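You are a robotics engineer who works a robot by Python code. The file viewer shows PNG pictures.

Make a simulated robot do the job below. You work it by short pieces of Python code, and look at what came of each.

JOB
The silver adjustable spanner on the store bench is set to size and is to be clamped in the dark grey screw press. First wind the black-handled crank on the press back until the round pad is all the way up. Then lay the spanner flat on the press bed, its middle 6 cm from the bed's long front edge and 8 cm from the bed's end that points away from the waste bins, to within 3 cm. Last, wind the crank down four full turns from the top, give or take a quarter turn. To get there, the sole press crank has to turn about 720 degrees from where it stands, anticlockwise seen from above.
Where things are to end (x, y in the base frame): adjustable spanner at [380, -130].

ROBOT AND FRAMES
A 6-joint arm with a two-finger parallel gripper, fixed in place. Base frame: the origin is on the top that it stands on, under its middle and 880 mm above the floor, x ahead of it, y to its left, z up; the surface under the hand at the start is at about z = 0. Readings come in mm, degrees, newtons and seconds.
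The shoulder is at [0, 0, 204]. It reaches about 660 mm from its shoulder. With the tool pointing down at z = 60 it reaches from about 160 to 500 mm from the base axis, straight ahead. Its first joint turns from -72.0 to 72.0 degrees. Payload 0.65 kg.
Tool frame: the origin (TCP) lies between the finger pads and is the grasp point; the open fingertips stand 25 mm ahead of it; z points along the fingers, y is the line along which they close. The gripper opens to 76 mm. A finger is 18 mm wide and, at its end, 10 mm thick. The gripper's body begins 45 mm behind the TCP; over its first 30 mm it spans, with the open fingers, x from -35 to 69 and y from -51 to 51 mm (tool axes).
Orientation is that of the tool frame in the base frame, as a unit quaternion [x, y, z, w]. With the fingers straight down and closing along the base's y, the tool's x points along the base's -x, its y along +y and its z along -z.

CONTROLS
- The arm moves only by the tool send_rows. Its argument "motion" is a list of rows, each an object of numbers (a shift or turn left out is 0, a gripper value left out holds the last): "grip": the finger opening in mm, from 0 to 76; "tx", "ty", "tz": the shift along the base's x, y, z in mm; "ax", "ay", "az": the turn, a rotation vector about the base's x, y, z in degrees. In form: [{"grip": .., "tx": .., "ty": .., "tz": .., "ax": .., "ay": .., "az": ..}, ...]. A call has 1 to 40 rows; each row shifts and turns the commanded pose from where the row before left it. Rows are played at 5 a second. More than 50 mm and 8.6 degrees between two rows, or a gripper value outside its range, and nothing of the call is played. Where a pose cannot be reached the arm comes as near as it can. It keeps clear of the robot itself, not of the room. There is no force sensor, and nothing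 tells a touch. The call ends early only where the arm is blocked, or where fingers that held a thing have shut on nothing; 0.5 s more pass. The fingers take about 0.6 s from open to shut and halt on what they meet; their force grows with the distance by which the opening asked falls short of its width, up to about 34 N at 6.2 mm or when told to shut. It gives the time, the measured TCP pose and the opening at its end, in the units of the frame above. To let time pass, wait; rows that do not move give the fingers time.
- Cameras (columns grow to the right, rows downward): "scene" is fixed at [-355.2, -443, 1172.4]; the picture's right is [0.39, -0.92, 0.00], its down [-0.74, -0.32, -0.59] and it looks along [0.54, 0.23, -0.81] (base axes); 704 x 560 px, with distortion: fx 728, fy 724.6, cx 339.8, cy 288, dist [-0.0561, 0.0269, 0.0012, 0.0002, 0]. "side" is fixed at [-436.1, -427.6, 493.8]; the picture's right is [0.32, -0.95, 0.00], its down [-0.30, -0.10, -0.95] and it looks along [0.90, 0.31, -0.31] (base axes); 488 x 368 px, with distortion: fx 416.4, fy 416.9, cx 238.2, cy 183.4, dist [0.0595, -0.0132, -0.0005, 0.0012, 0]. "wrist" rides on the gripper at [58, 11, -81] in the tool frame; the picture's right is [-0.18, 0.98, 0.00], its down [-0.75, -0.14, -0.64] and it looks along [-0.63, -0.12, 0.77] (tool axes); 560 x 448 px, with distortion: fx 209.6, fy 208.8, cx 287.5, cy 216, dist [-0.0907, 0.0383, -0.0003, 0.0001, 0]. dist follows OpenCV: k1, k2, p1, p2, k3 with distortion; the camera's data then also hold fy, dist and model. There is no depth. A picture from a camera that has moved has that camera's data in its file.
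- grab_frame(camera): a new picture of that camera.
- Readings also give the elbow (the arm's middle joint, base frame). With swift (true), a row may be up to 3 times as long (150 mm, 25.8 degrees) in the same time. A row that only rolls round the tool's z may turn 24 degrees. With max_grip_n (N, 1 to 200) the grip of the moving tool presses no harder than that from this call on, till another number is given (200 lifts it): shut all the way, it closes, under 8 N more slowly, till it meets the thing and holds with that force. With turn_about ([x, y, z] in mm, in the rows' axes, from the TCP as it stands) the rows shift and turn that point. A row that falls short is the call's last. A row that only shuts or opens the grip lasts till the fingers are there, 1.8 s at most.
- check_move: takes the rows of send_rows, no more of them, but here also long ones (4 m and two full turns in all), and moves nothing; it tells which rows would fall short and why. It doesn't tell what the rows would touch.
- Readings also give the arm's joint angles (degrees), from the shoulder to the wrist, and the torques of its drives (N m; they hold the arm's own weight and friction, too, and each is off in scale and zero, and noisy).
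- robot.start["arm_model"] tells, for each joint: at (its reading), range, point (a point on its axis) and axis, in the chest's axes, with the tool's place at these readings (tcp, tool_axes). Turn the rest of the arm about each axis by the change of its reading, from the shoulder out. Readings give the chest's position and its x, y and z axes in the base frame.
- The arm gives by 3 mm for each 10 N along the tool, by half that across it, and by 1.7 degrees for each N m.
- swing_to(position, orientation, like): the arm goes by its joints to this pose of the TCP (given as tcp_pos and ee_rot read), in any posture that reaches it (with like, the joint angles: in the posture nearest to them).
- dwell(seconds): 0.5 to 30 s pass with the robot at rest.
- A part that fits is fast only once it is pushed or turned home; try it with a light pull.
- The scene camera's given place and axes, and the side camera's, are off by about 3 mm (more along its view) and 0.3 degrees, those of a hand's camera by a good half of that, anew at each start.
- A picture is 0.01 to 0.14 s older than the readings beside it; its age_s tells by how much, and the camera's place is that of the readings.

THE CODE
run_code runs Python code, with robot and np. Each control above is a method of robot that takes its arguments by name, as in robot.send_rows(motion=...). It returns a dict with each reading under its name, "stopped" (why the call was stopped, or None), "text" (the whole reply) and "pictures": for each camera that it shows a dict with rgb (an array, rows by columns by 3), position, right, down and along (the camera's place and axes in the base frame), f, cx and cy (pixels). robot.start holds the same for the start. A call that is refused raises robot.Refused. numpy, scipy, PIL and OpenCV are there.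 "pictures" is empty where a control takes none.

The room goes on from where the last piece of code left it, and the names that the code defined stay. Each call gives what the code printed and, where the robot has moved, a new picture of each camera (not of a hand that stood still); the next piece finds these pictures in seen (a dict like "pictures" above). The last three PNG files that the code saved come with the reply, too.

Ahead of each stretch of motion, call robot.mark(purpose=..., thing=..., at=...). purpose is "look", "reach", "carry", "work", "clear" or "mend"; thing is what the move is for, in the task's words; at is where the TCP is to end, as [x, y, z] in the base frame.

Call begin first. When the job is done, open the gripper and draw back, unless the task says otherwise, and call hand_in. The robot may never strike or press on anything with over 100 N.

Request:
begin()

```text
The code runs in /workdir/runs/start0.
time: 0.0
tcp_pos: [163.1, -161.7, 389.3]
ee_rot: [0.0, 1.0, 0.0, 0.0]
finger_gap: 76.2
joint angles: [44.4, -0.5, 0.0, 41.1, 0.0, 90.0, -44.4]
joint torques: [-0.17, -2.94, -0.22, -3.09, 0.0, 0.0, 0.03]
elbow: [1.2, 1.5, 402.2]
chest position: [0.9, -0.0, 204.8]
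chest axes: [[1.0, -0.0002, 0.0], [0.0002, 1.0, 0.0], [0.0, 0.0, 1.0]]
at 0 s; pictures: scene, wrist, side
```

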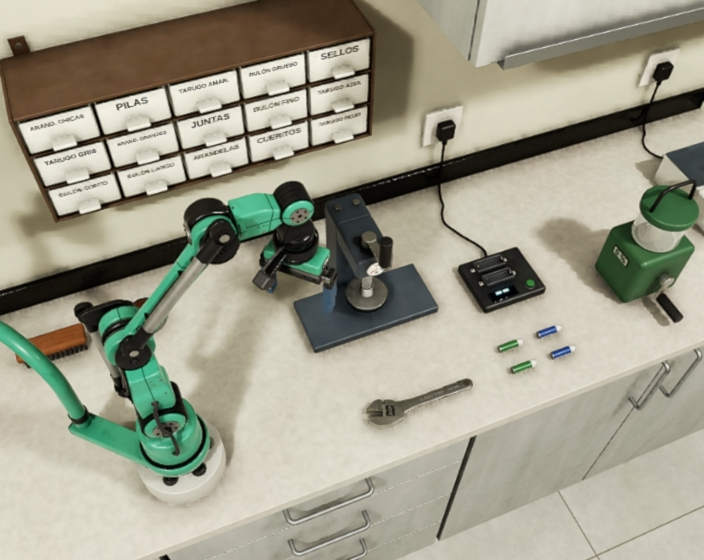

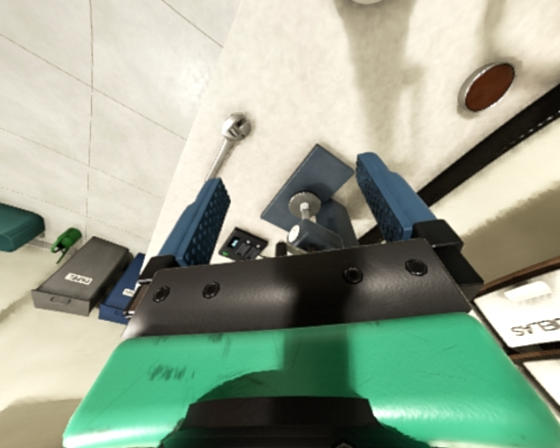

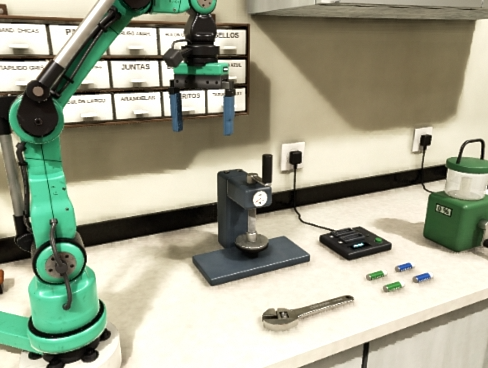

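```python
import cv2, json
from PIL import Image
S=robot.start
print({k:(v if k!='pictures' else None) for k,v in S.items()})
for c,p in S['pictures'].items():
    print(c,{k:v for k,v in p.items() if k!='rgb'})
def crop(img,box,s,name):
    x0,y0,x1,y1=box
    im=cv2.resize(img[y0:y1,x0:x1],None,fx=s,fy=s,interpolation=cv2.INTER_CUBIC)
    Image.fromarray(im).save(name)
P=S['pictures']
crop(P['scene']['rgb'],(280,180,480,440),4,'a.png')
crop(P['side']['rgb'],(180,140,370,340),5,'b.png')
crop(P['wrist']['rgb'],(190,100,390,280),5,'c.png')
```

```text
{'stopped': None, 'text': 'time: 0.0\ntcp_pos: [163.1, -161.7, 389.3]\nee_rot: [0.0, 1.0, 0.0, 0.0]\nfinger_gap: 76.2\njoint angles: [44.4, -0.5, 0.0, 41.1, 0.0, 90.0, -44.4]\njoint torques: [-0.17, -2.94, -0.22, -3.09, 0.0, 0.0, 0.03]\nelbow: [1.2, 1.5, 402.2]\nchest position: [0.9, -0.0, 204.8]\nchest axes: [[1.0, -0.0002, 0.0], [0.0002, 1.0, 0.0], [0.0, 0.0, 1.0]]', 'time': 0.0, 'tcp_pos': [163.1, -161.7, 389.3], 'ee_rot': [0.0, 1.0, 0.0, 0.0], 'finger_gap': 76.2, 'joint angles': [44.4, -0.5, 0.0, 41.1, 0.0, 90.0, -44.4], 'joint torques': [-0.17, -2.94, -0.22, -3.09, 0.0, 0.0, 0.03], 'elbow': [1.2, 1.5, 402.2], 'chest position': [0.9, -0.0, 204.8], 'chest axes': [[1.0, -0.0002, 0.0], [0.0002, 1.0, 0.0], [0.0, 0.0, 1.0]], 'pictures': None, 'arm_model': {'at': [44.4, -0.5, 0.0, 41.15, -0.01, 90.0, -44.39], 'range': [[-69.0, 69.0], [-52.0, 84.0], [0.0, 0.0], [28.0, 167.0], [-164.0, 164.0], [-115.0, 115.0], [-172.0, 172.0]], 'point': [[0.0, 0.0, -104.0], [0.0, 0.0, 0.0], [-0.4, 0.4, 60.0], [-1.2, 1.2, 200.0], [92.8, -90.9, 350.6], [164.2, -160.8, 350.6], [164.2, -160.8, 291.6]], 'axis': [[0.0, 0.0, -1.0], [0.0, 0.0, 0.0], [0.0, 0.0, 0.0], [0.0, 0.0, 0.0], [0.7144, -0.6997, 0.0], [0.6997, 0.7144, -0.0001], [0.0, -0.0001, -1.0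]], 'slides': [False, False, False, False, False, False, False], 'tcp': [164.2, -160.9, 184.6], 'tool_axes': [[-1.0, 0.0002, 0.0], [0.0002, 1.0, -0.0001], [0.0, -0.0001, -1.0]]}}
scene {'position': array([-355.2, -443. , 1172.4]), 'right': array([ 0.3936, -0.9193,  0.    ]), 'down': array([-0.7405, -0.3171, -0.5925]), 'along': array([ 0.5447,  0.2332, -0.8055]), 'f': 728.0, 'cx': 339.8, 'cy': 288.0, 'fy': 724.6, 'dist': array([-0.0561,  0.0269,  0.0012,  0.0002,  0.    ]), 'model': 'radial', 'age_s': 0.037}
wrist {'position': array([ 105.9, -149.2,  469.4]), 'right': array([ 1.850e-01,  9.827e-01, -6.000e-04]), 'down': array([ 0.7524, -0.1412,  0.6434]), 'along': array([ 0.6322, -0.1195, -0.7655]), 'f': 209.6, 'cx': 287.5, 'cy': 216.0, 'fy': 208.8, 'dist': array([-0.0907,  0.0383, -0.0003,  0.0001,  0.    ]), 'model': 'radial', 'age_s': 0.046}
side {'position': array([-436.1, -427.6,  493.8]), 'right': array([ 0.3249, -0.9457,  0.    ]), 'down': array([-0.2971, -0.1021, -0.9494]), 'along': array([ 0.8979,  0.3084, -0.3142]), 'f': 416.4, 'cx': 238.2, 'cy': 183.4, 'fy': 416.9, 'dist': array([ 0.0595, -0.0132, -0.0005,  0.0012,  0.    ]), 'model': 'radial', 'age_s': 0.04}
at 0 s; pictures: a.png, b.png, c.png
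```

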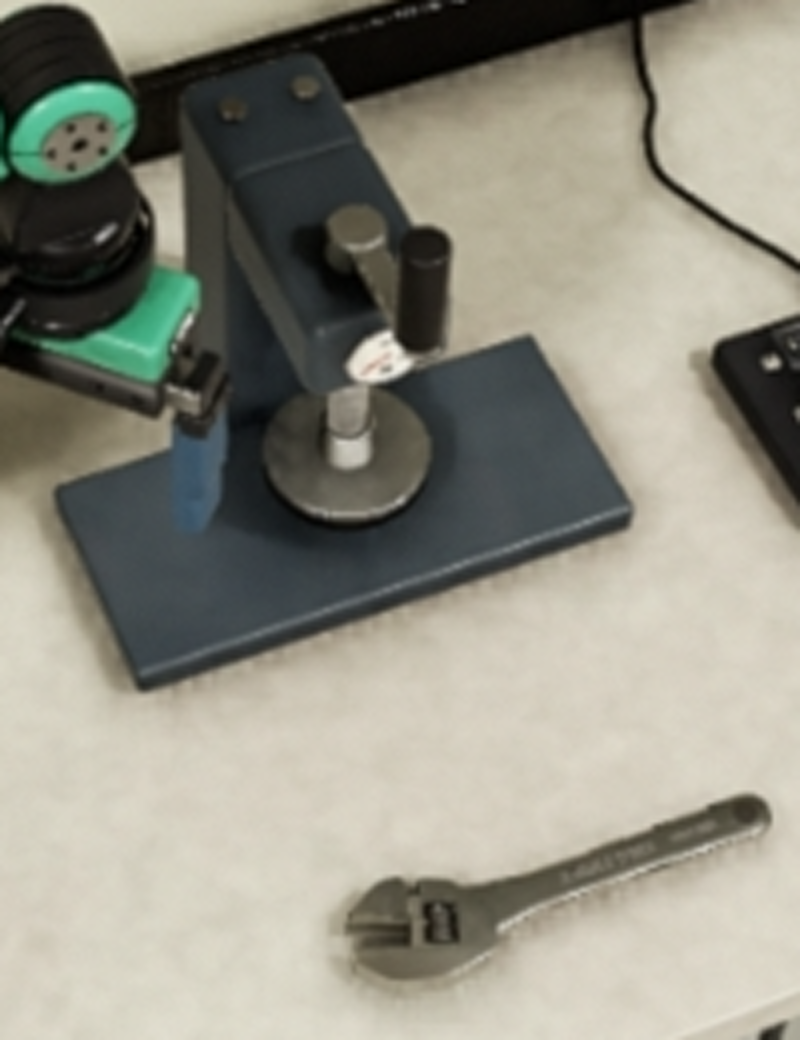

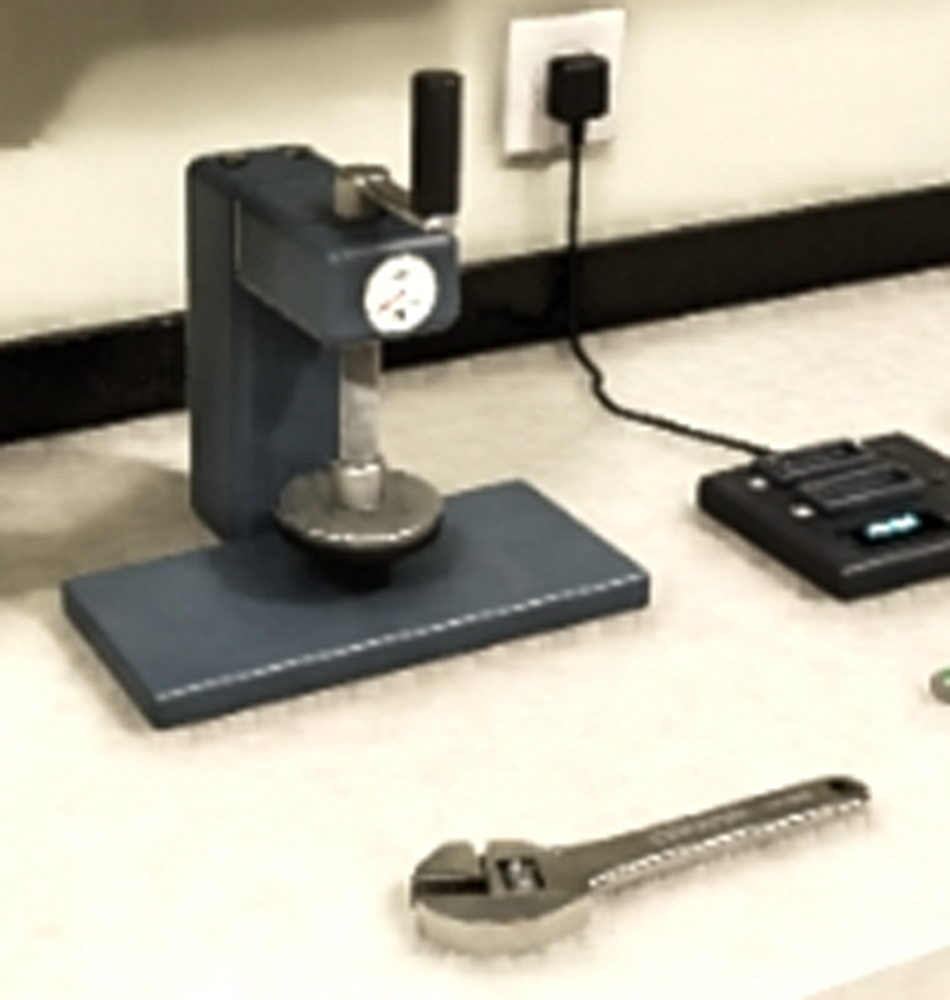

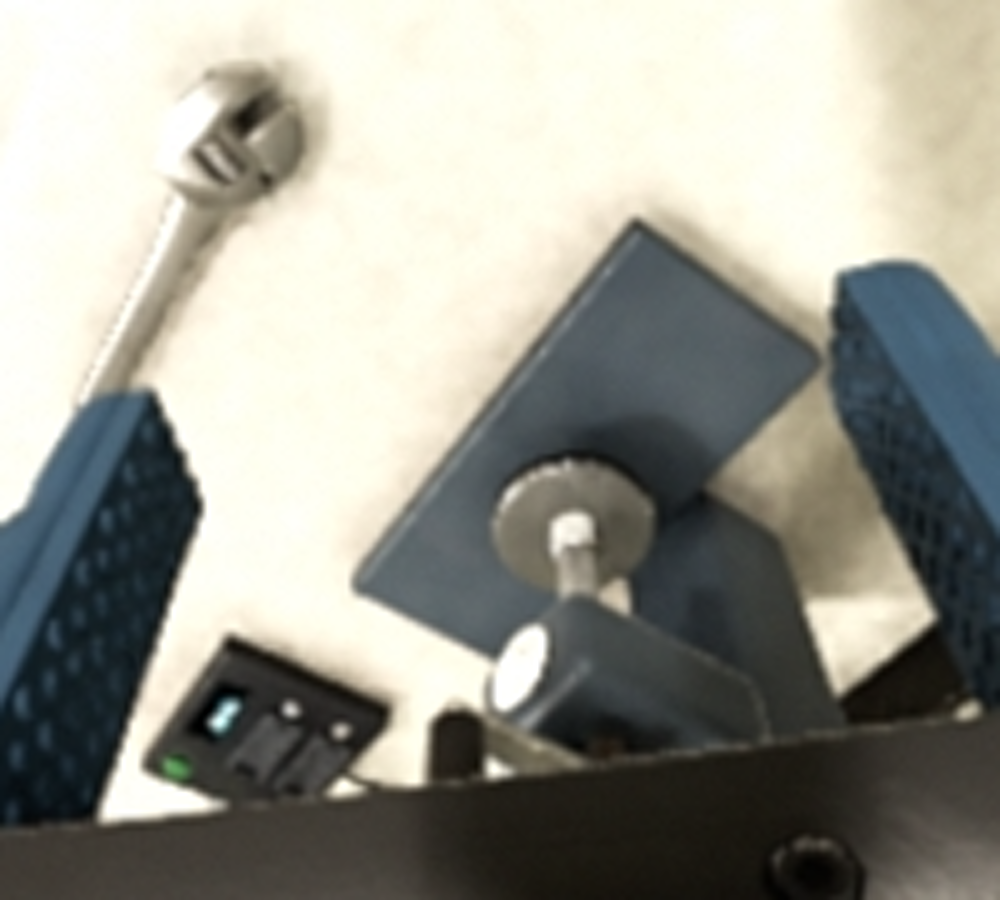

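```python
from scipy.spatial.transform import Rotation as Rot
from scipy.optimize import least_squares
np.set_printoptions(precision=1,suppress=True)
def K(p): return np.array([[p['f'],0,p['cx']],[0,p['fy'],p['cy']],[0,0,1.]])
def Rm(p): return np.array([p['right'],p['down'],p['along']])
def ray(p,uv):
    n=cv2.undistortPointsIter(np.array([[uv]],float),K(p),np.array(p['dist']),None,None,(3,100,1e-9))[0,0]
    d=Rm(p).T@np.array([n[0],n[1],1]);return np.array(p['position'],float),d/np.linalg.norm(d)
def proj(p,X):
    X=np.atleast_2d(np.array(X,float));c=(X-p['position'])@Rm(p).T
    return cv2.projectPoints(c,np.zeros(3),np.zeros(3),K(p),np.array(p['dist']))[0][:,0]
def onz(p,uv,z):
    o,d=ray(p,uv);return o+d*(z-o[2])/d[2]
def tri(obs):
    A=np.zeros((3,3));b=np.zeros(3)
    for p,uv in obs:
        o,d=ray(p,uv);M=np.eye(3)-np.outer(d,d);A+=M;b+=M@o
    X=np.linalg.solve(A,b)
    return X,[ (proj(p,X)[0]-uv).round(1) for p,uv in obs]
def un(box,s,uv): return np.array([box[0]+(uv[0]+.5)/s-.5,box[1]+(uv[1]+.5)/s-.5])
sc=lambda u,v:(P['scene'],un((280,180),4,(u,v)))
sd=lambda u,v:(P['side'],un((180,140),5,(u,v)))
wr=lambda u,v:(P['wrist'],un((190,100),5,(u,v)))
pts={'handle top':[sc(425,245),sd(437,77)],
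'hub top':[sc(356,226),sd(361,173)],
'bed FL':[sc(140,675),sd(158,701),wr(637,222)],
'bed FR':[sc(632,508),sd(649,574),wr(354,585)],
'bed BL':[sc(56,490),sd(63,583),wr(820,356)],
'bed BR':[sc(531,335),sd(521,480)],
'pad ctr':[sc(348,452),sd(360,505),wr(573,523)],
'hole':[sc(748,812),sd(840,785)],
'worm':[sc(441,922),sd(520,873),wr(218,160)],
'dial':[sc(380,357),sd(400,293),wr(520,668)],
'bolt1':[sc(233,108),sd(232,158)],'bolt2':[sc(305,88),sd(293,151)],
}
for k,v in pts.items(): print(k,*tri(v))
```

```text
handle top [ 362.  -215.7  282. ] [array([-0.1, -0. ]), array([0.1, 0. ])]
hub top [ 407.5 -169.9  223.4] [array([-0.1, -0. ]), array([0.1, 0. ])]
bed FL [ 283.5 -118.9   17.6] [array([ 0.2, -2.3]), array([-0.2,  0.6]), array([-0.8, -1.2])]
bed FR [ 463.5 -297.6   18.1] [array([-0.5, -2.4]), array([-0.2,  0.8]), array([-1.1, -0.7])]
bed BL [361.6 -39.1  21.2] [array([ 0.2, -2.2]), array([0.1, 0.2]), array([-0.5, -1.6])]
bed BR [ 534.7 -219.9   24.9] [array([-0.3, -0.1]), array([0.3, 0. ])]
pad ctr [ 412.7 -168.7   58. ] [array([-0.4, -2.2]), array([-0.2,  0.4]), array([-1.2, -0.9])]
hole [ 321.7 -400.3   15.3] [array([-0.9, -0.4]), array([1. , 0.2])]
worm [ 223.2 -291.9   12.5] [array([ 0.1, -3.2]), array([0.5, 1.3]), array([-0.8, -1.7])]
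dial [ 385.6 -192.9  177.6] [array([ 0.7, -2.9]), array([-0.8, -0.1]), array([-1.5, -2.4])]
bolt1 [464.3 -87.8 206.3] [array([-0.3, -0.1]), array([0.2, 0. ])]
bolt2 [ 489.3 -111.4  205.1] [array([-0.9, -0.1]), array([0.7, 0.1])]
at 0 s; pictures: none, as the robot has not moved
```

```python
def avg(cam,n=6):
    fr=[robot.grab_frame(camera=cam)['pictures'][cam] for i in range(n)]
    p=dict(fr[-1]);p['rgb']=np.mean([f['rgb'].astype(float) for f in fr],0).round().astype(np.uint8);return p
A0={c:avg(c) for c in ['scene','side','wrist']}
print(np.abs(A0['side']['rgb'].astype(int)-P['side']['rgb']).mean())
def crop(img,box,s,name,gamma=1.0):
    x0,y0,x1,y1=box
    im=cv2.resize(img[y0:y1,x0:x1],None,fx=s,fy=s,interpolation=cv2.INTER_CUBIC)
    im=(255*(im/255.)**gamma).astype(np.uint8)
    Image.fromarray(im).save(name)
crop(A0['side']['rgb'],(205,145,295,270),8,'a.png',0.7)
crop(A0['scene']['rgb'],(315,185,415,320),8,'b.png',0.7)
crop(A0['side']['rgb'],(140,0,270,150),7,'c.png',0.7)
R0=Rot.from_quat([0,1,0,0])
def ori(az,tilt):
    return Rot.from_euler('z',az,degrees=True)*Rot.from_euler('y',-tilt,degrees=True)*R0
print(ori(0,35).as_matrix())
def row(dp,dR=None,g=None):
    r=dict(tx=float(dp[0]),ty=float(dp[1]),tz=float(dp[2]))
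    if dR is not None:
        v=dR.as_rotvec(degrees=True);r.update(ax=float(v[0]),ay=float(v[1]),az=float(v[2]))
    if g is not None:r['grip']=float(g)
    return r
p0=np.array(S['tcp_pos'])
C=np.array([410,-170,0.])
for tilt in [20,28,35]:
    pts_=[C+[65*np.cos(a),65*np.sin(a),258] for a in np.radians(np.arange(-135,226,30))]
    rows=[row(pts_[0]-p0,ori(-22.6,tilt)*R0.inv())]+[row(b-a) for a,b in zip(pts_,pts_[1:])]
    print(tilt,robot.check_move(motion=rows)['text'])
```

```text
0.6459224281301972
[[-0.8  0.   0.6]
 [ 0.   1.   0. ]
 [-0.6  0.  -0.8]]
20 would fall short: row 4, 5 (row 4: the arm is stretched; short by 11.0 mm and 0.0 degrees; another posture of the arm reaches the last pose)
28 every row is in reach
35 every row is in reach
at 0 s; pictures: scene, wrist, side, a.png, b.png, c.png
```

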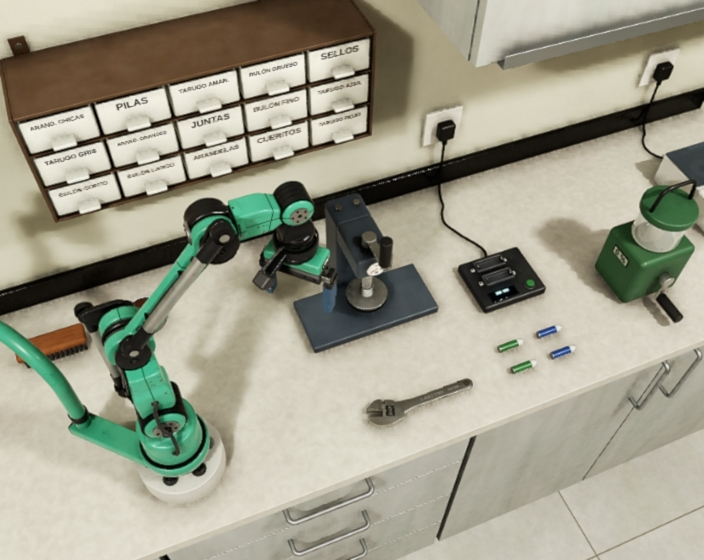

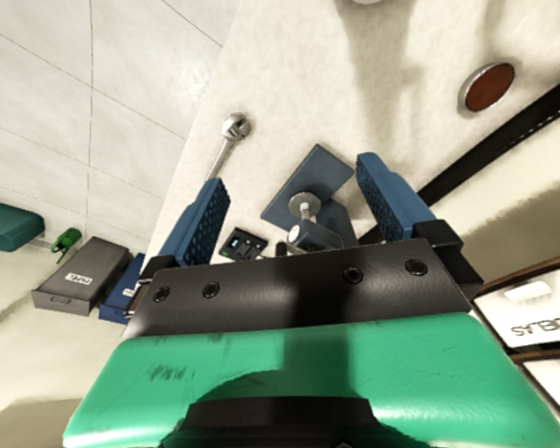

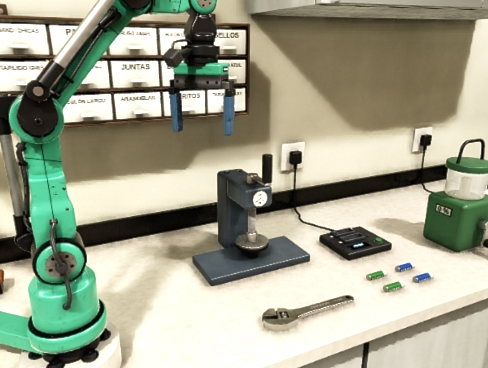

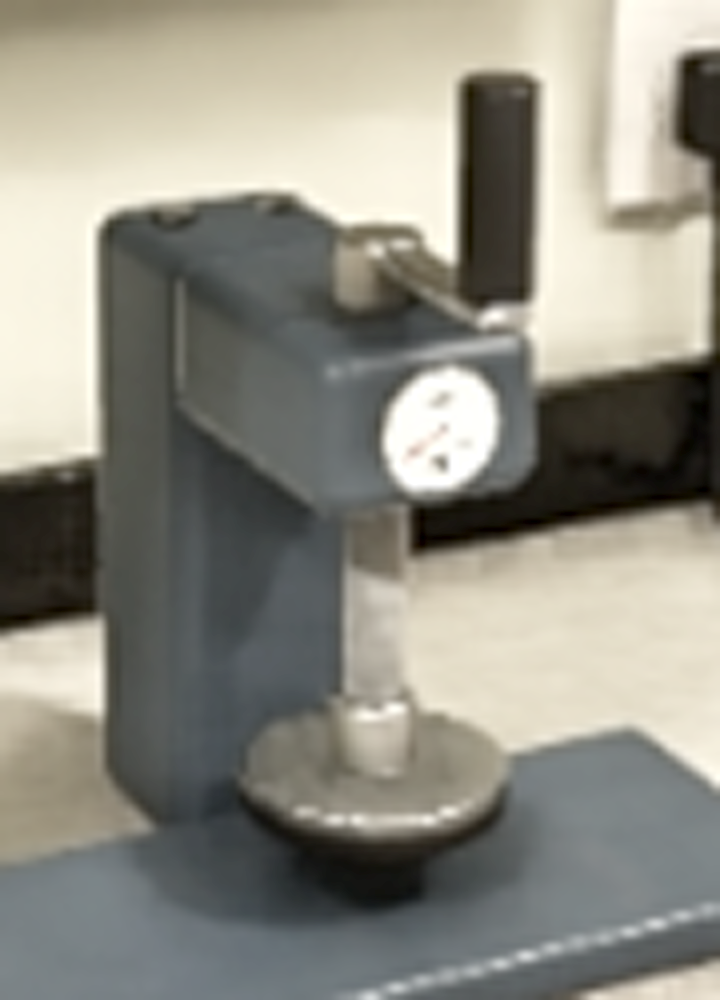

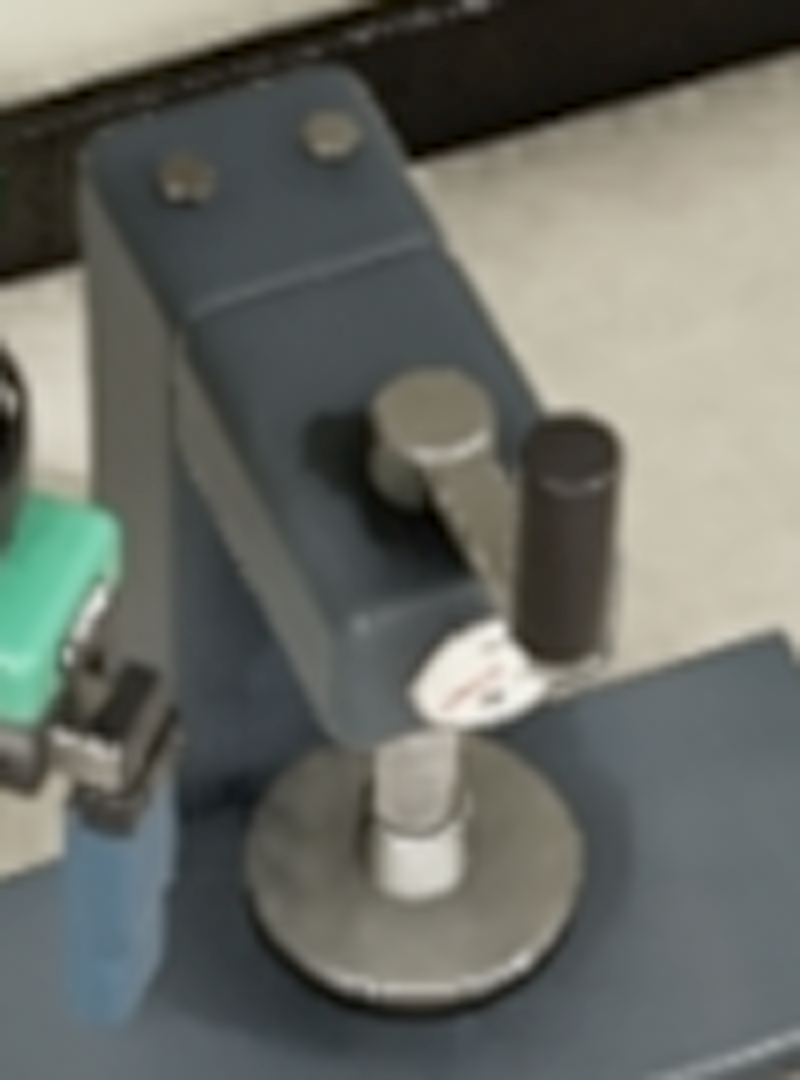

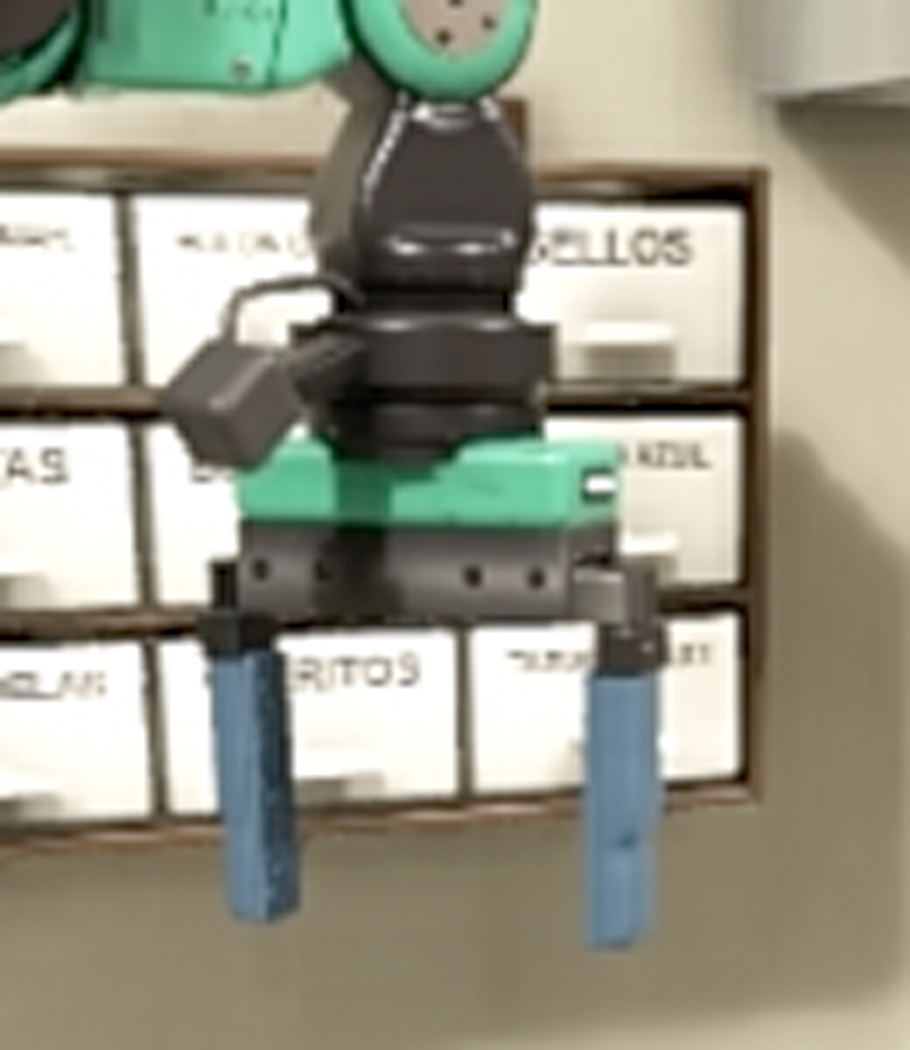

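```python
cmd={'p':np.array(S['tcp_pos'],float),'R':R0,'g':76.}
LOG=[]
def play(poses,**kw):
    # poses: list of (p,R,g)
    rows=[];p,R=cmd['p'],cmd['R']
    for q,Q,g in poses:
        rows.append(row(np.array(q)-p,Q*R.inv(),g));p,R=np.array(q,float),Q
    r=robot.send_rows(motion=rows,**kw)
    cmd['p'],cmd['R']=p,R
    gs=[g for _,_,g in poses if g is not None]
    if gs: cmd['g']=gs[-1]
    LOG.append(r);print(r['text']);print('stopped',r['stopped'],'cmd',p,'err',np.array(r['tcp_pos'])-p,(Rot.from_quat(r['ee_rot'])*R.inv()).as_rotvec(degrees=True))
    return r
def line(p0,Ra,p1,Rb,n,g0=None,g1=None):
    out=[];v=(Rb*Ra.inv()).as_rotvec()
    for i in range(1,n+1):
        t=i/n;s=t*t*(3-2*t)
        out.append((p0+(np.array(p1)-p0)*s,Rot.from_rotvec(v*s)*Ra,None if g1 is None else g1))
    return out
RC=ori(-22.6,35)
zt=RC.apply([0,0,1])
H0=np.array([364,-215,258.])
pre=H0-70*zt
robot.mark(purpose='reach',thing='black-handled crank',at=H0.tolist())
r=play(line(cmd['p'],cmd['R'],pre,RC,9,g1=50))
```

```text
time: 2.3
tcp_pos: [328.0, -199.0, 314.0]
ee_rot: [0.187, 0.935, -0.058, 0.296]
finger_gap: 50.1
joint angles: [34.2, -1.6, 0.0, 76.9, 8.3, 55.8, -14.2]
joint torques: [0.27, -3.71, -0.15, -4.99, 0.18, -0.26, -0.02]
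elbow: [-4.5, 4.4, 406.9]
joints allow a turn about the tool's z of: [180.0, -150.0]
chest position: [0.9, -0.0, 204.8]
chest axes: [[1.0, 0.0, 0.0], [0.0, 1.0, 0.0], [0.0, 0.0, 1.0]]
stopped None cmd [ 326.9 -199.6  315.3] err [ 1.1  0.6 -1.3] [ 0.1 -0.1  0. ]
at 2 s; pictures: scene, wrist, side
```

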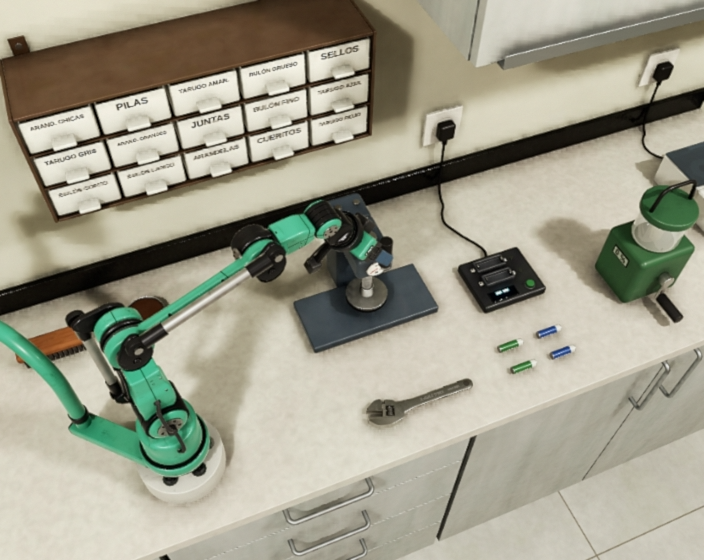

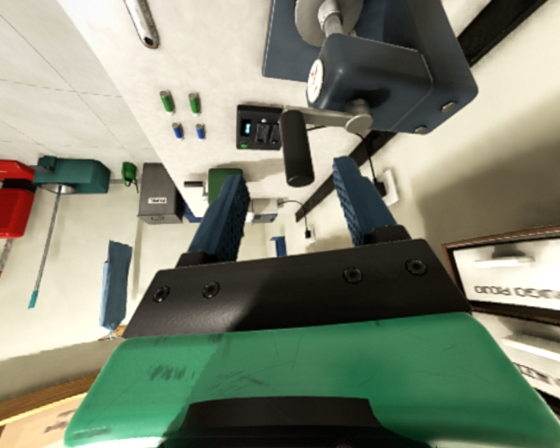

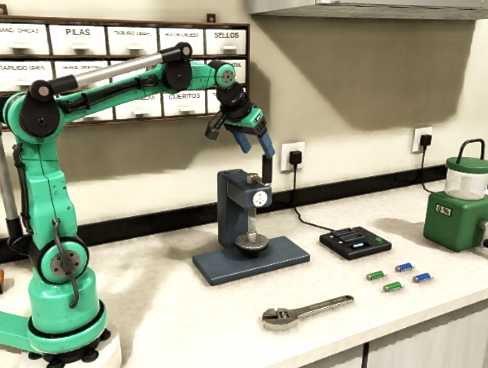

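```python
A1={c:avg(c,4) for c in ['scene','side','wrist']}
crop(A1['wrist']['rgb'],(260,70,400,200),7,'a.png',0.7)
crop(A1['wrist']['rgb'],(110,0,490,200),3,'b.png',0.7)
crop(A1['side']['rgb'],(195,80,295,220),7,'c.png',0.7)
print({k:v for k,v in A1['wrist'].items() if k!='rgb'})
for X in [[362,-215.7,282],[407.5,-169.9,223.4],[464.3,-87.8,206.3],[489.3,-111.4,205.1],[463.5,-297.6,18.1],[321.7,-400.3,15.3]]:
    print(X,proj(A1['wrist'],X))
```

```text
{'position': array([ 245.2, -153.1,  345.4]), 'right': array([0.5, 0.9, 0.1]), 'down': array([ 0.2, -0.2,  1. ]), 'along': array([ 0.8, -0.5, -0.3]), 'f': 209.6, 'cx': 287.5, 'cy': 216.0, 'fy': 208.8, 'dist': array([-0.1,  0. , -0. ,  0. ,  0. ]), 'model': 'radial', 'age_s': 0.048}
[362, -215.7, 282] [[287.6 178.1]]
[407.5, -169.9, 223.4] [[352.4 118. ]]
[464.3, -87.8, 206.3] [[448.2 101. ]]
[489.3, -111.4, 205.1] [[419.4 124.5]]
[463.5, -297.6, 18.1] [[260.2  71.5]]
[321.7, -400.3, 15.3] [[134.7  33.7]]
at 2 s; pictures: a.png, b.png, c.png
```

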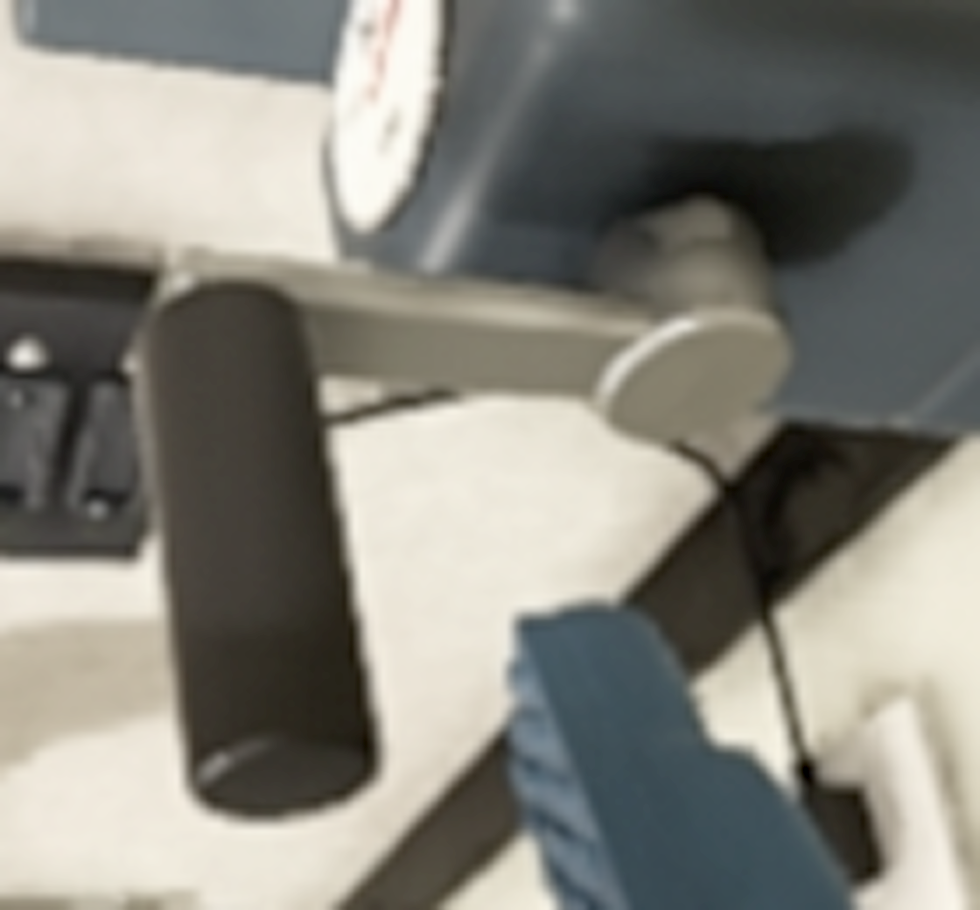

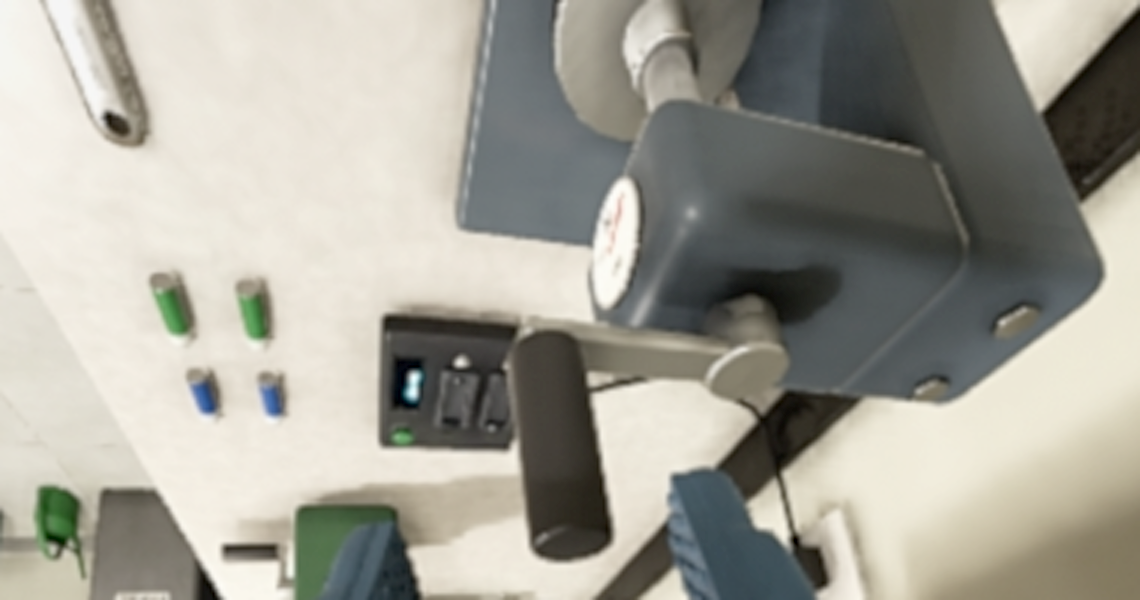

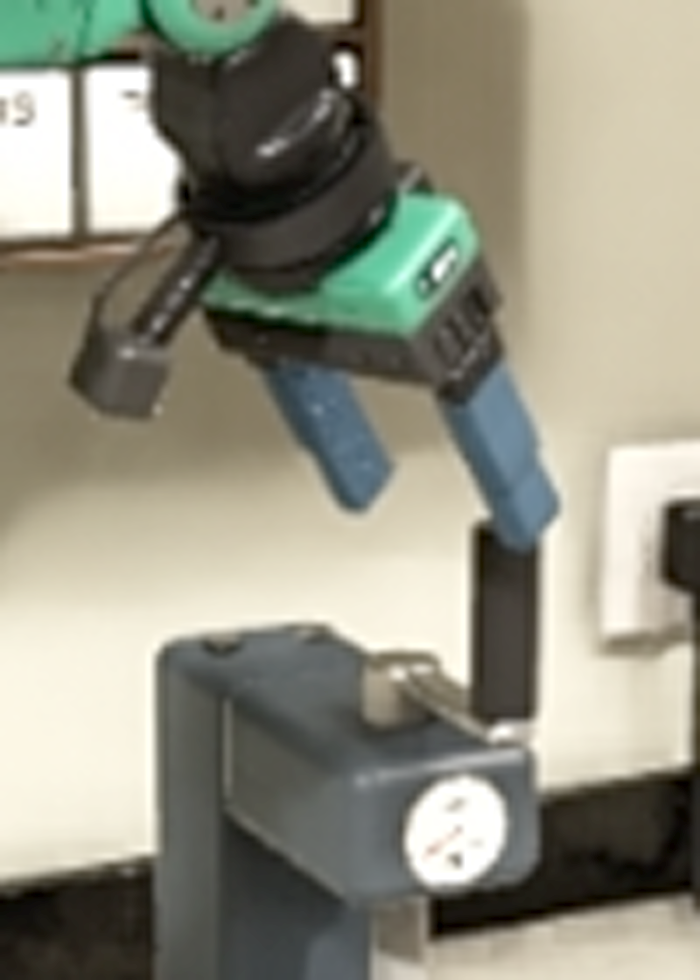

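```python
CAM={'sc':A0['scene'],'sd':A0['side'],'w0':A0['wrist'],'w1':A1['wrist']}
sc8=lambda u,v:('sc',un((315,185),8,(u,v)))
sd8=lambda u,v:('sd',un((205,145),8,(u,v)))
sc4=lambda u,v:('sc',un((280,180),4,(u,v)))
sd5=lambda u,v:('sd',un((180,140),5,(u,v)))
w05=lambda u,v:('w0',un((190,100),5,(u,v)))
w17=lambda u,v:('w1',un((260,70),7,(u,v)))
w13=lambda u,v:('w1',un((110,0),3,(u,v)))
def blob(c,uv,kind,r=8):
    im=CAM[c]['rgb'].astype(float);u,v=map(int,np.round(uv));s=im[v-r:v+r+1,u-r:u+r+1]
    w=(s[...,1]-np.maximum(s[...,0],s[...,2])) if kind=='g' else (s[...,2]-np.maximum(s[...,0],s[...,1]))
    w=np.clip(w-0.35*w.max(),0,0.3*w.max());yy,xx=np.mgrid[v-r:v+r+1,u-r:u+r+1]
    return (c,np.array([(w*xx).sum(),(w*yy).sum()])/w.sum())
OBS={'handle':[sc8(573,451),sd8(500,83),w17(283,778)],
'hub':[sc8(433,411),sd8(378,235),w17(695,376)],
'bolt1':[sc8(186,177),sd8(172,211),w13(1019,322)],
'bolt2':[sc8(331,133),sd8(272,201),w13(932,390)],
'dial':[sc8(480,675),sd8(441,430),w13(615,243),w05(520,668)],
'FL':[sc4(140,675),sd5(158,701),w05(637,222)],
'FR':[sc4(632,508),sd5(649,574),w05(354,585),w13(458,228)],
'BL':[sc4(56,490),sd5(63,583),w05(820,356)],
'BR':[sc4(531,335),sd5(521,480)],
'hole':[sc4(748,812),sd5(840,785),w13(117,123)],
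'worm':[sc4(441,922),sd5(520,873),w05(218,160)],
'pad':[sc8(415,864),sd8(375,768),w05(573,525)],
'btn':[blob('sc',(529.5,283),'g'),blob('sd',(379,241),'g'),blob(*w13(402,436),'g'),blob(*w05(177,768),'g')],
'g1':[blob('sc',(509,346),'g',12),blob('sd',(375,275),'g',9),blob(*w13(170,308),'g',12)],
'g2':[blob('sc',(522,367),'g',12),blob('sd',(392,287),'g',9),blob(*w13(170,308),'g',12)],
'b1':[blob('sc',(547,332),'b',12),blob('sd',(403,267),'b',9),blob(*w13(271,397),'b',9)],
'b2':[blob('sc',(561,352),'b',12),blob('sd',(421,278),'b',9),blob(*w13(203,395),'b',9)],
}
OBS['g1'][2]=blob(*w13(253,312),'g',12)
t0=np.array(S['tcp_pos']);t1=np.array(LOG[0]['tcp_pos'])
KN=[(t0+R0.apply([0,43,25]),('sd',un((140,0),7,(265,915)))),(t0+R0.apply([0,-43,25]),('sd',un((140,0),7,(617,940)))),
(t0+R0.apply([0,-43,25]),sc8(118,995)),
(t1+RC.apply([0,30,25]),('sd',un((195,80),7,(366,491)))),(t1+RC.apply([0,-30,25]),('sd',un((195,80),7,(531,528))))]
def adj(p,x,x2=None):
    q=dict(p);R=Rm(p);R=Rot.from_matrix(R).as_matrix()
    if x2 is not None:x=x+x2
    q['position']=p['position']+R.T@x[:3];R2=Rot.from_rotvec(x[3:],degrees=True).as_matrix()@R
    q['right'],q['down'],q['along']=R2;return q
def BA():
    names=list(OBS);ws=[c for c in CAM if c[0]=='w'];nc=3+len(ws)
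    def cams(x):
        c={'sc':adj(CAM['sc'],x[:6]),'sd':adj(CAM['sd'],x[6:12])}
        for i,w in enumerate(ws):c[w]=adj(CAM[w],x[12:18],x[18+6*i:24+6*i])
        return c
    sig=np.r_[[3,3,5,.3,.3,.3]*2,[1.7,1.7,2.5,.17,.17,.17],[.5,.5,.5,.08,.08,.08]*len(ws)]
    def f(x):
        c=cams(x);X=dict(zip(names,x[6*nc:].reshape(-1,3)));res=[x[:6*nc]/sig]
        for n in names:
            s=0.35 if n in('handle','hub','bolt1','bolt2','btn','dial') else 0.8
            for k,uv in OBS[n]:res.append((proj(c[k],X[n])[0]-uv)/s)
        for Xk,(k,uv) in KN:res.append((proj(c[k],Xk)[0]-uv)/0.9)
        res.append([(X[n][2]-8)/2.5 for n in('g1','g2','b1','b2')])
        res.append((X['pad']-X['hub'])[:2]/0.7)
        return np.concatenate(res)
    x0=np.r_[np.zeros(6*nc),np.concatenate([tri([(CAM[k],uv) for k,uv in OBS[n]])[0] for n in names])]
    s=least_squares(f,x0,loss='soft_l1');x=s.x;c=cams(x);X=dict(zip(names,x[6*nc:].reshape(-1,3)))
    sd_=np.sqrt(np.diag(np.linalg.inv(s.jac.T@s.jac)))[6*nc:].reshape(-1,3)
    with np.printoptions(precision=2):print(x[:6*nc].reshape(-1,6),s.cost)
    for n,e in zip(names,sd_):print(n,X[n],e,[(proj(c[k],X[n])[0]-uv).round(1).tolist() for k,uv in OBS[n]])
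    print([(proj(c[k],Xk)[0]-uv).round(1) for Xk,(k,uv) in KN])
    return x,c,X
xb,CB,XB=BA()
d=XB['handle']-XB['hub'];print(np.hypot(*d[:2]),np.degrees(np.arctan2(d[1],d[0])))
```

```text
[[-0.95 -5.34 -4.12 -0.19 -0.1  -0.03]
 [-0.33  0.01 -0.2  -0.09 -0.07 -0.01]
 [-0.02  0.28 -1.75 -0.   -0.02 -0.09]
 [-0.07  0.11  0.09  0.03  0.    0.  ]
 [ 0.07 -0.08 -0.15 -0.03 -0.01 -0.02]] 16.04111626002939
handle [ 375.9 -212.6  280. ] [1.7 1.  0.9] [[-0.0, -0.0], [-0.0, -0.0], [-0.0, -0.0]]
hub [ 422.  -166.   220.6] [2.2 1.1 1.3] [[0.0, 0.3], [-0.0, 0.2], [0.1, 0.2]]
bolt1 [479.6 -82.6 203.7] [3.  1.5 1.8] [[-0.3, -0.0], [-0.0, 0.1], [-0.1, 0.1]]
bolt2 [ 506.6 -107.7  202.2] [3.  1.4 1.7] [[-0.0, 0.1], [0.7, -0.1], [0.1, -0.0]]
dial [ 395.1 -191.7  175.4] [2.  1.1 1.5] [[1.3, -0.9], [-0.6, -0.1], [-0.0, -0.1], [-0.1, -0.2]]
FL [ 288.4 -117.4   17.7] [3.2 1.8 3.5] [[-0.1, 0.4], [-0.3, -0.0], [-0.2, 0.7]]
FR [ 470.8 -297.9   17.7] [2.9 1.6 2.7] [[-0.2, -0.0], [0.1, 0.1], [-0.5, 0.9], [0.1, -0.2]]
BL [368.7 -36.4  19.4] [3.8 2.2 4. ] [[-0.1, 0.3], [0.0, -0.0], [0.1, 0.3]]
BR [ 553.4 -216.4   17.9] [5.3 2.1 4.5] [[-0.1, -0.0], [0.1, 0.0]]
hole [ 336.7 -399.2    7.1] [1.9 1.8 2.1] [[-0.7, -0.1], [0.4, 0.2], [-0.0, 0.2]]
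worm [ 226.3 -291.2   14.1] [2.3 1.5 2.7] [[-0.3, -0.2], [0.2, 0.1], [-0.1, -0.0]]
pad [ 422.  -166.3   55.1] [2.3 1.3 2.5] [[-0.4, -0.1], [-0.3, 0.4], [0.1, 0.6]]
btn [ 591.6 -450.3   27. ] [2.7 1.7 1.8] [[0.0, 0.3], [0.1, -0.2], [0.1, 0.1], [0.3, -0.0]]
g1 [ 446.1 -450.5    8.4] [2.4 1.8 1.8] [[0.2, -0.2], [-0.2, 0.1], [-0.1, -0.1]]
g2 [ 410.9 -486.     8.3] [2.2 1.9 1.7] [[0.4, -0.3], [-0.2, 0.1], [-0.1, -0.3]]
b1 [ 506.3 -510.9    8.6] [2.7 2.  1.8] [[0.2, -0.1], [-0.1, 0.1], [-0.0, -0.2]]
b2 [ 471.2 -546.4    8.3] [2.6 2.1 1.8] [[0.3, -0.3], [-0.3, 0.1], [-0.2, -0.3]]
[array([0.1, 0.1]), array([-0.2,  0. ]), array([-1.1, -0.5]), array([ 0.4, -0. ]), array([ 0.3, -0.5])]
65.58030162145333 -134.69015399355115
at 2 s; pictures: none, as the robot has not moved
```

```python
C=np.array([422,-166,0.])
pts_=[C+[68*np.cos(a),68*np.sin(a),258] for a in np.radians(np.arange(-135,226,22.5))]
rows=[row(pts_[0]-cmd['p'])]+[row(b-a) for a,b in zip(pts_,pts_[1:])]
t=robot.check_move(motion=rows)['text'];print(t)
if 'every row' in t:
    H0=np.array([375.8,-212.6,258.])
    robot.mark(purpose='reach',thing='black-handled crank',at=H0.tolist())
    r=play(line(cmd['p'],RC,H0,RC,5))
    A2={c:avg(c,4) for c in ['scene','side','wrist']}
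    crop(A2['wrist']['rgb'],(210,130,430,280),5,'a.png',0.6)
    crop(A2['side']['rgb'],(205,110,305,270),6,'b.png',0.7)
```

```text
every row is in reach
time: 3.7
tcp_pos: [376.9, -211.2, 258.1]
ee_rot: [0.186, 0.935, -0.057, 0.296]
finger_gap: 50.1
joint angles: [31.3, 10.8, 0.0, 92.2, 6.3, 55.5, -10.8]
joint torques: [0.29, -5.64, -0.23, -4.93, 0.11, -0.29, 0.02]
elbow: [31.0, -19.8, 397.9]
joints allow a turn about the tool's z of: [180.0, -160.0]
chest position: [0.9, -0.0, 204.8]
chest axes: [[1.0, 0.0, 0.0], [0.0, 1.0, 0.0], [0.0, 0.0, 1.0]]
stopped None cmd [ 375.8 -212.6  258. ] err [1.1 1.4 0.1] [ 0.2 -0.2  0.2]
at 4 s; pictures: scene, wrist, side, a.png, b.png
```

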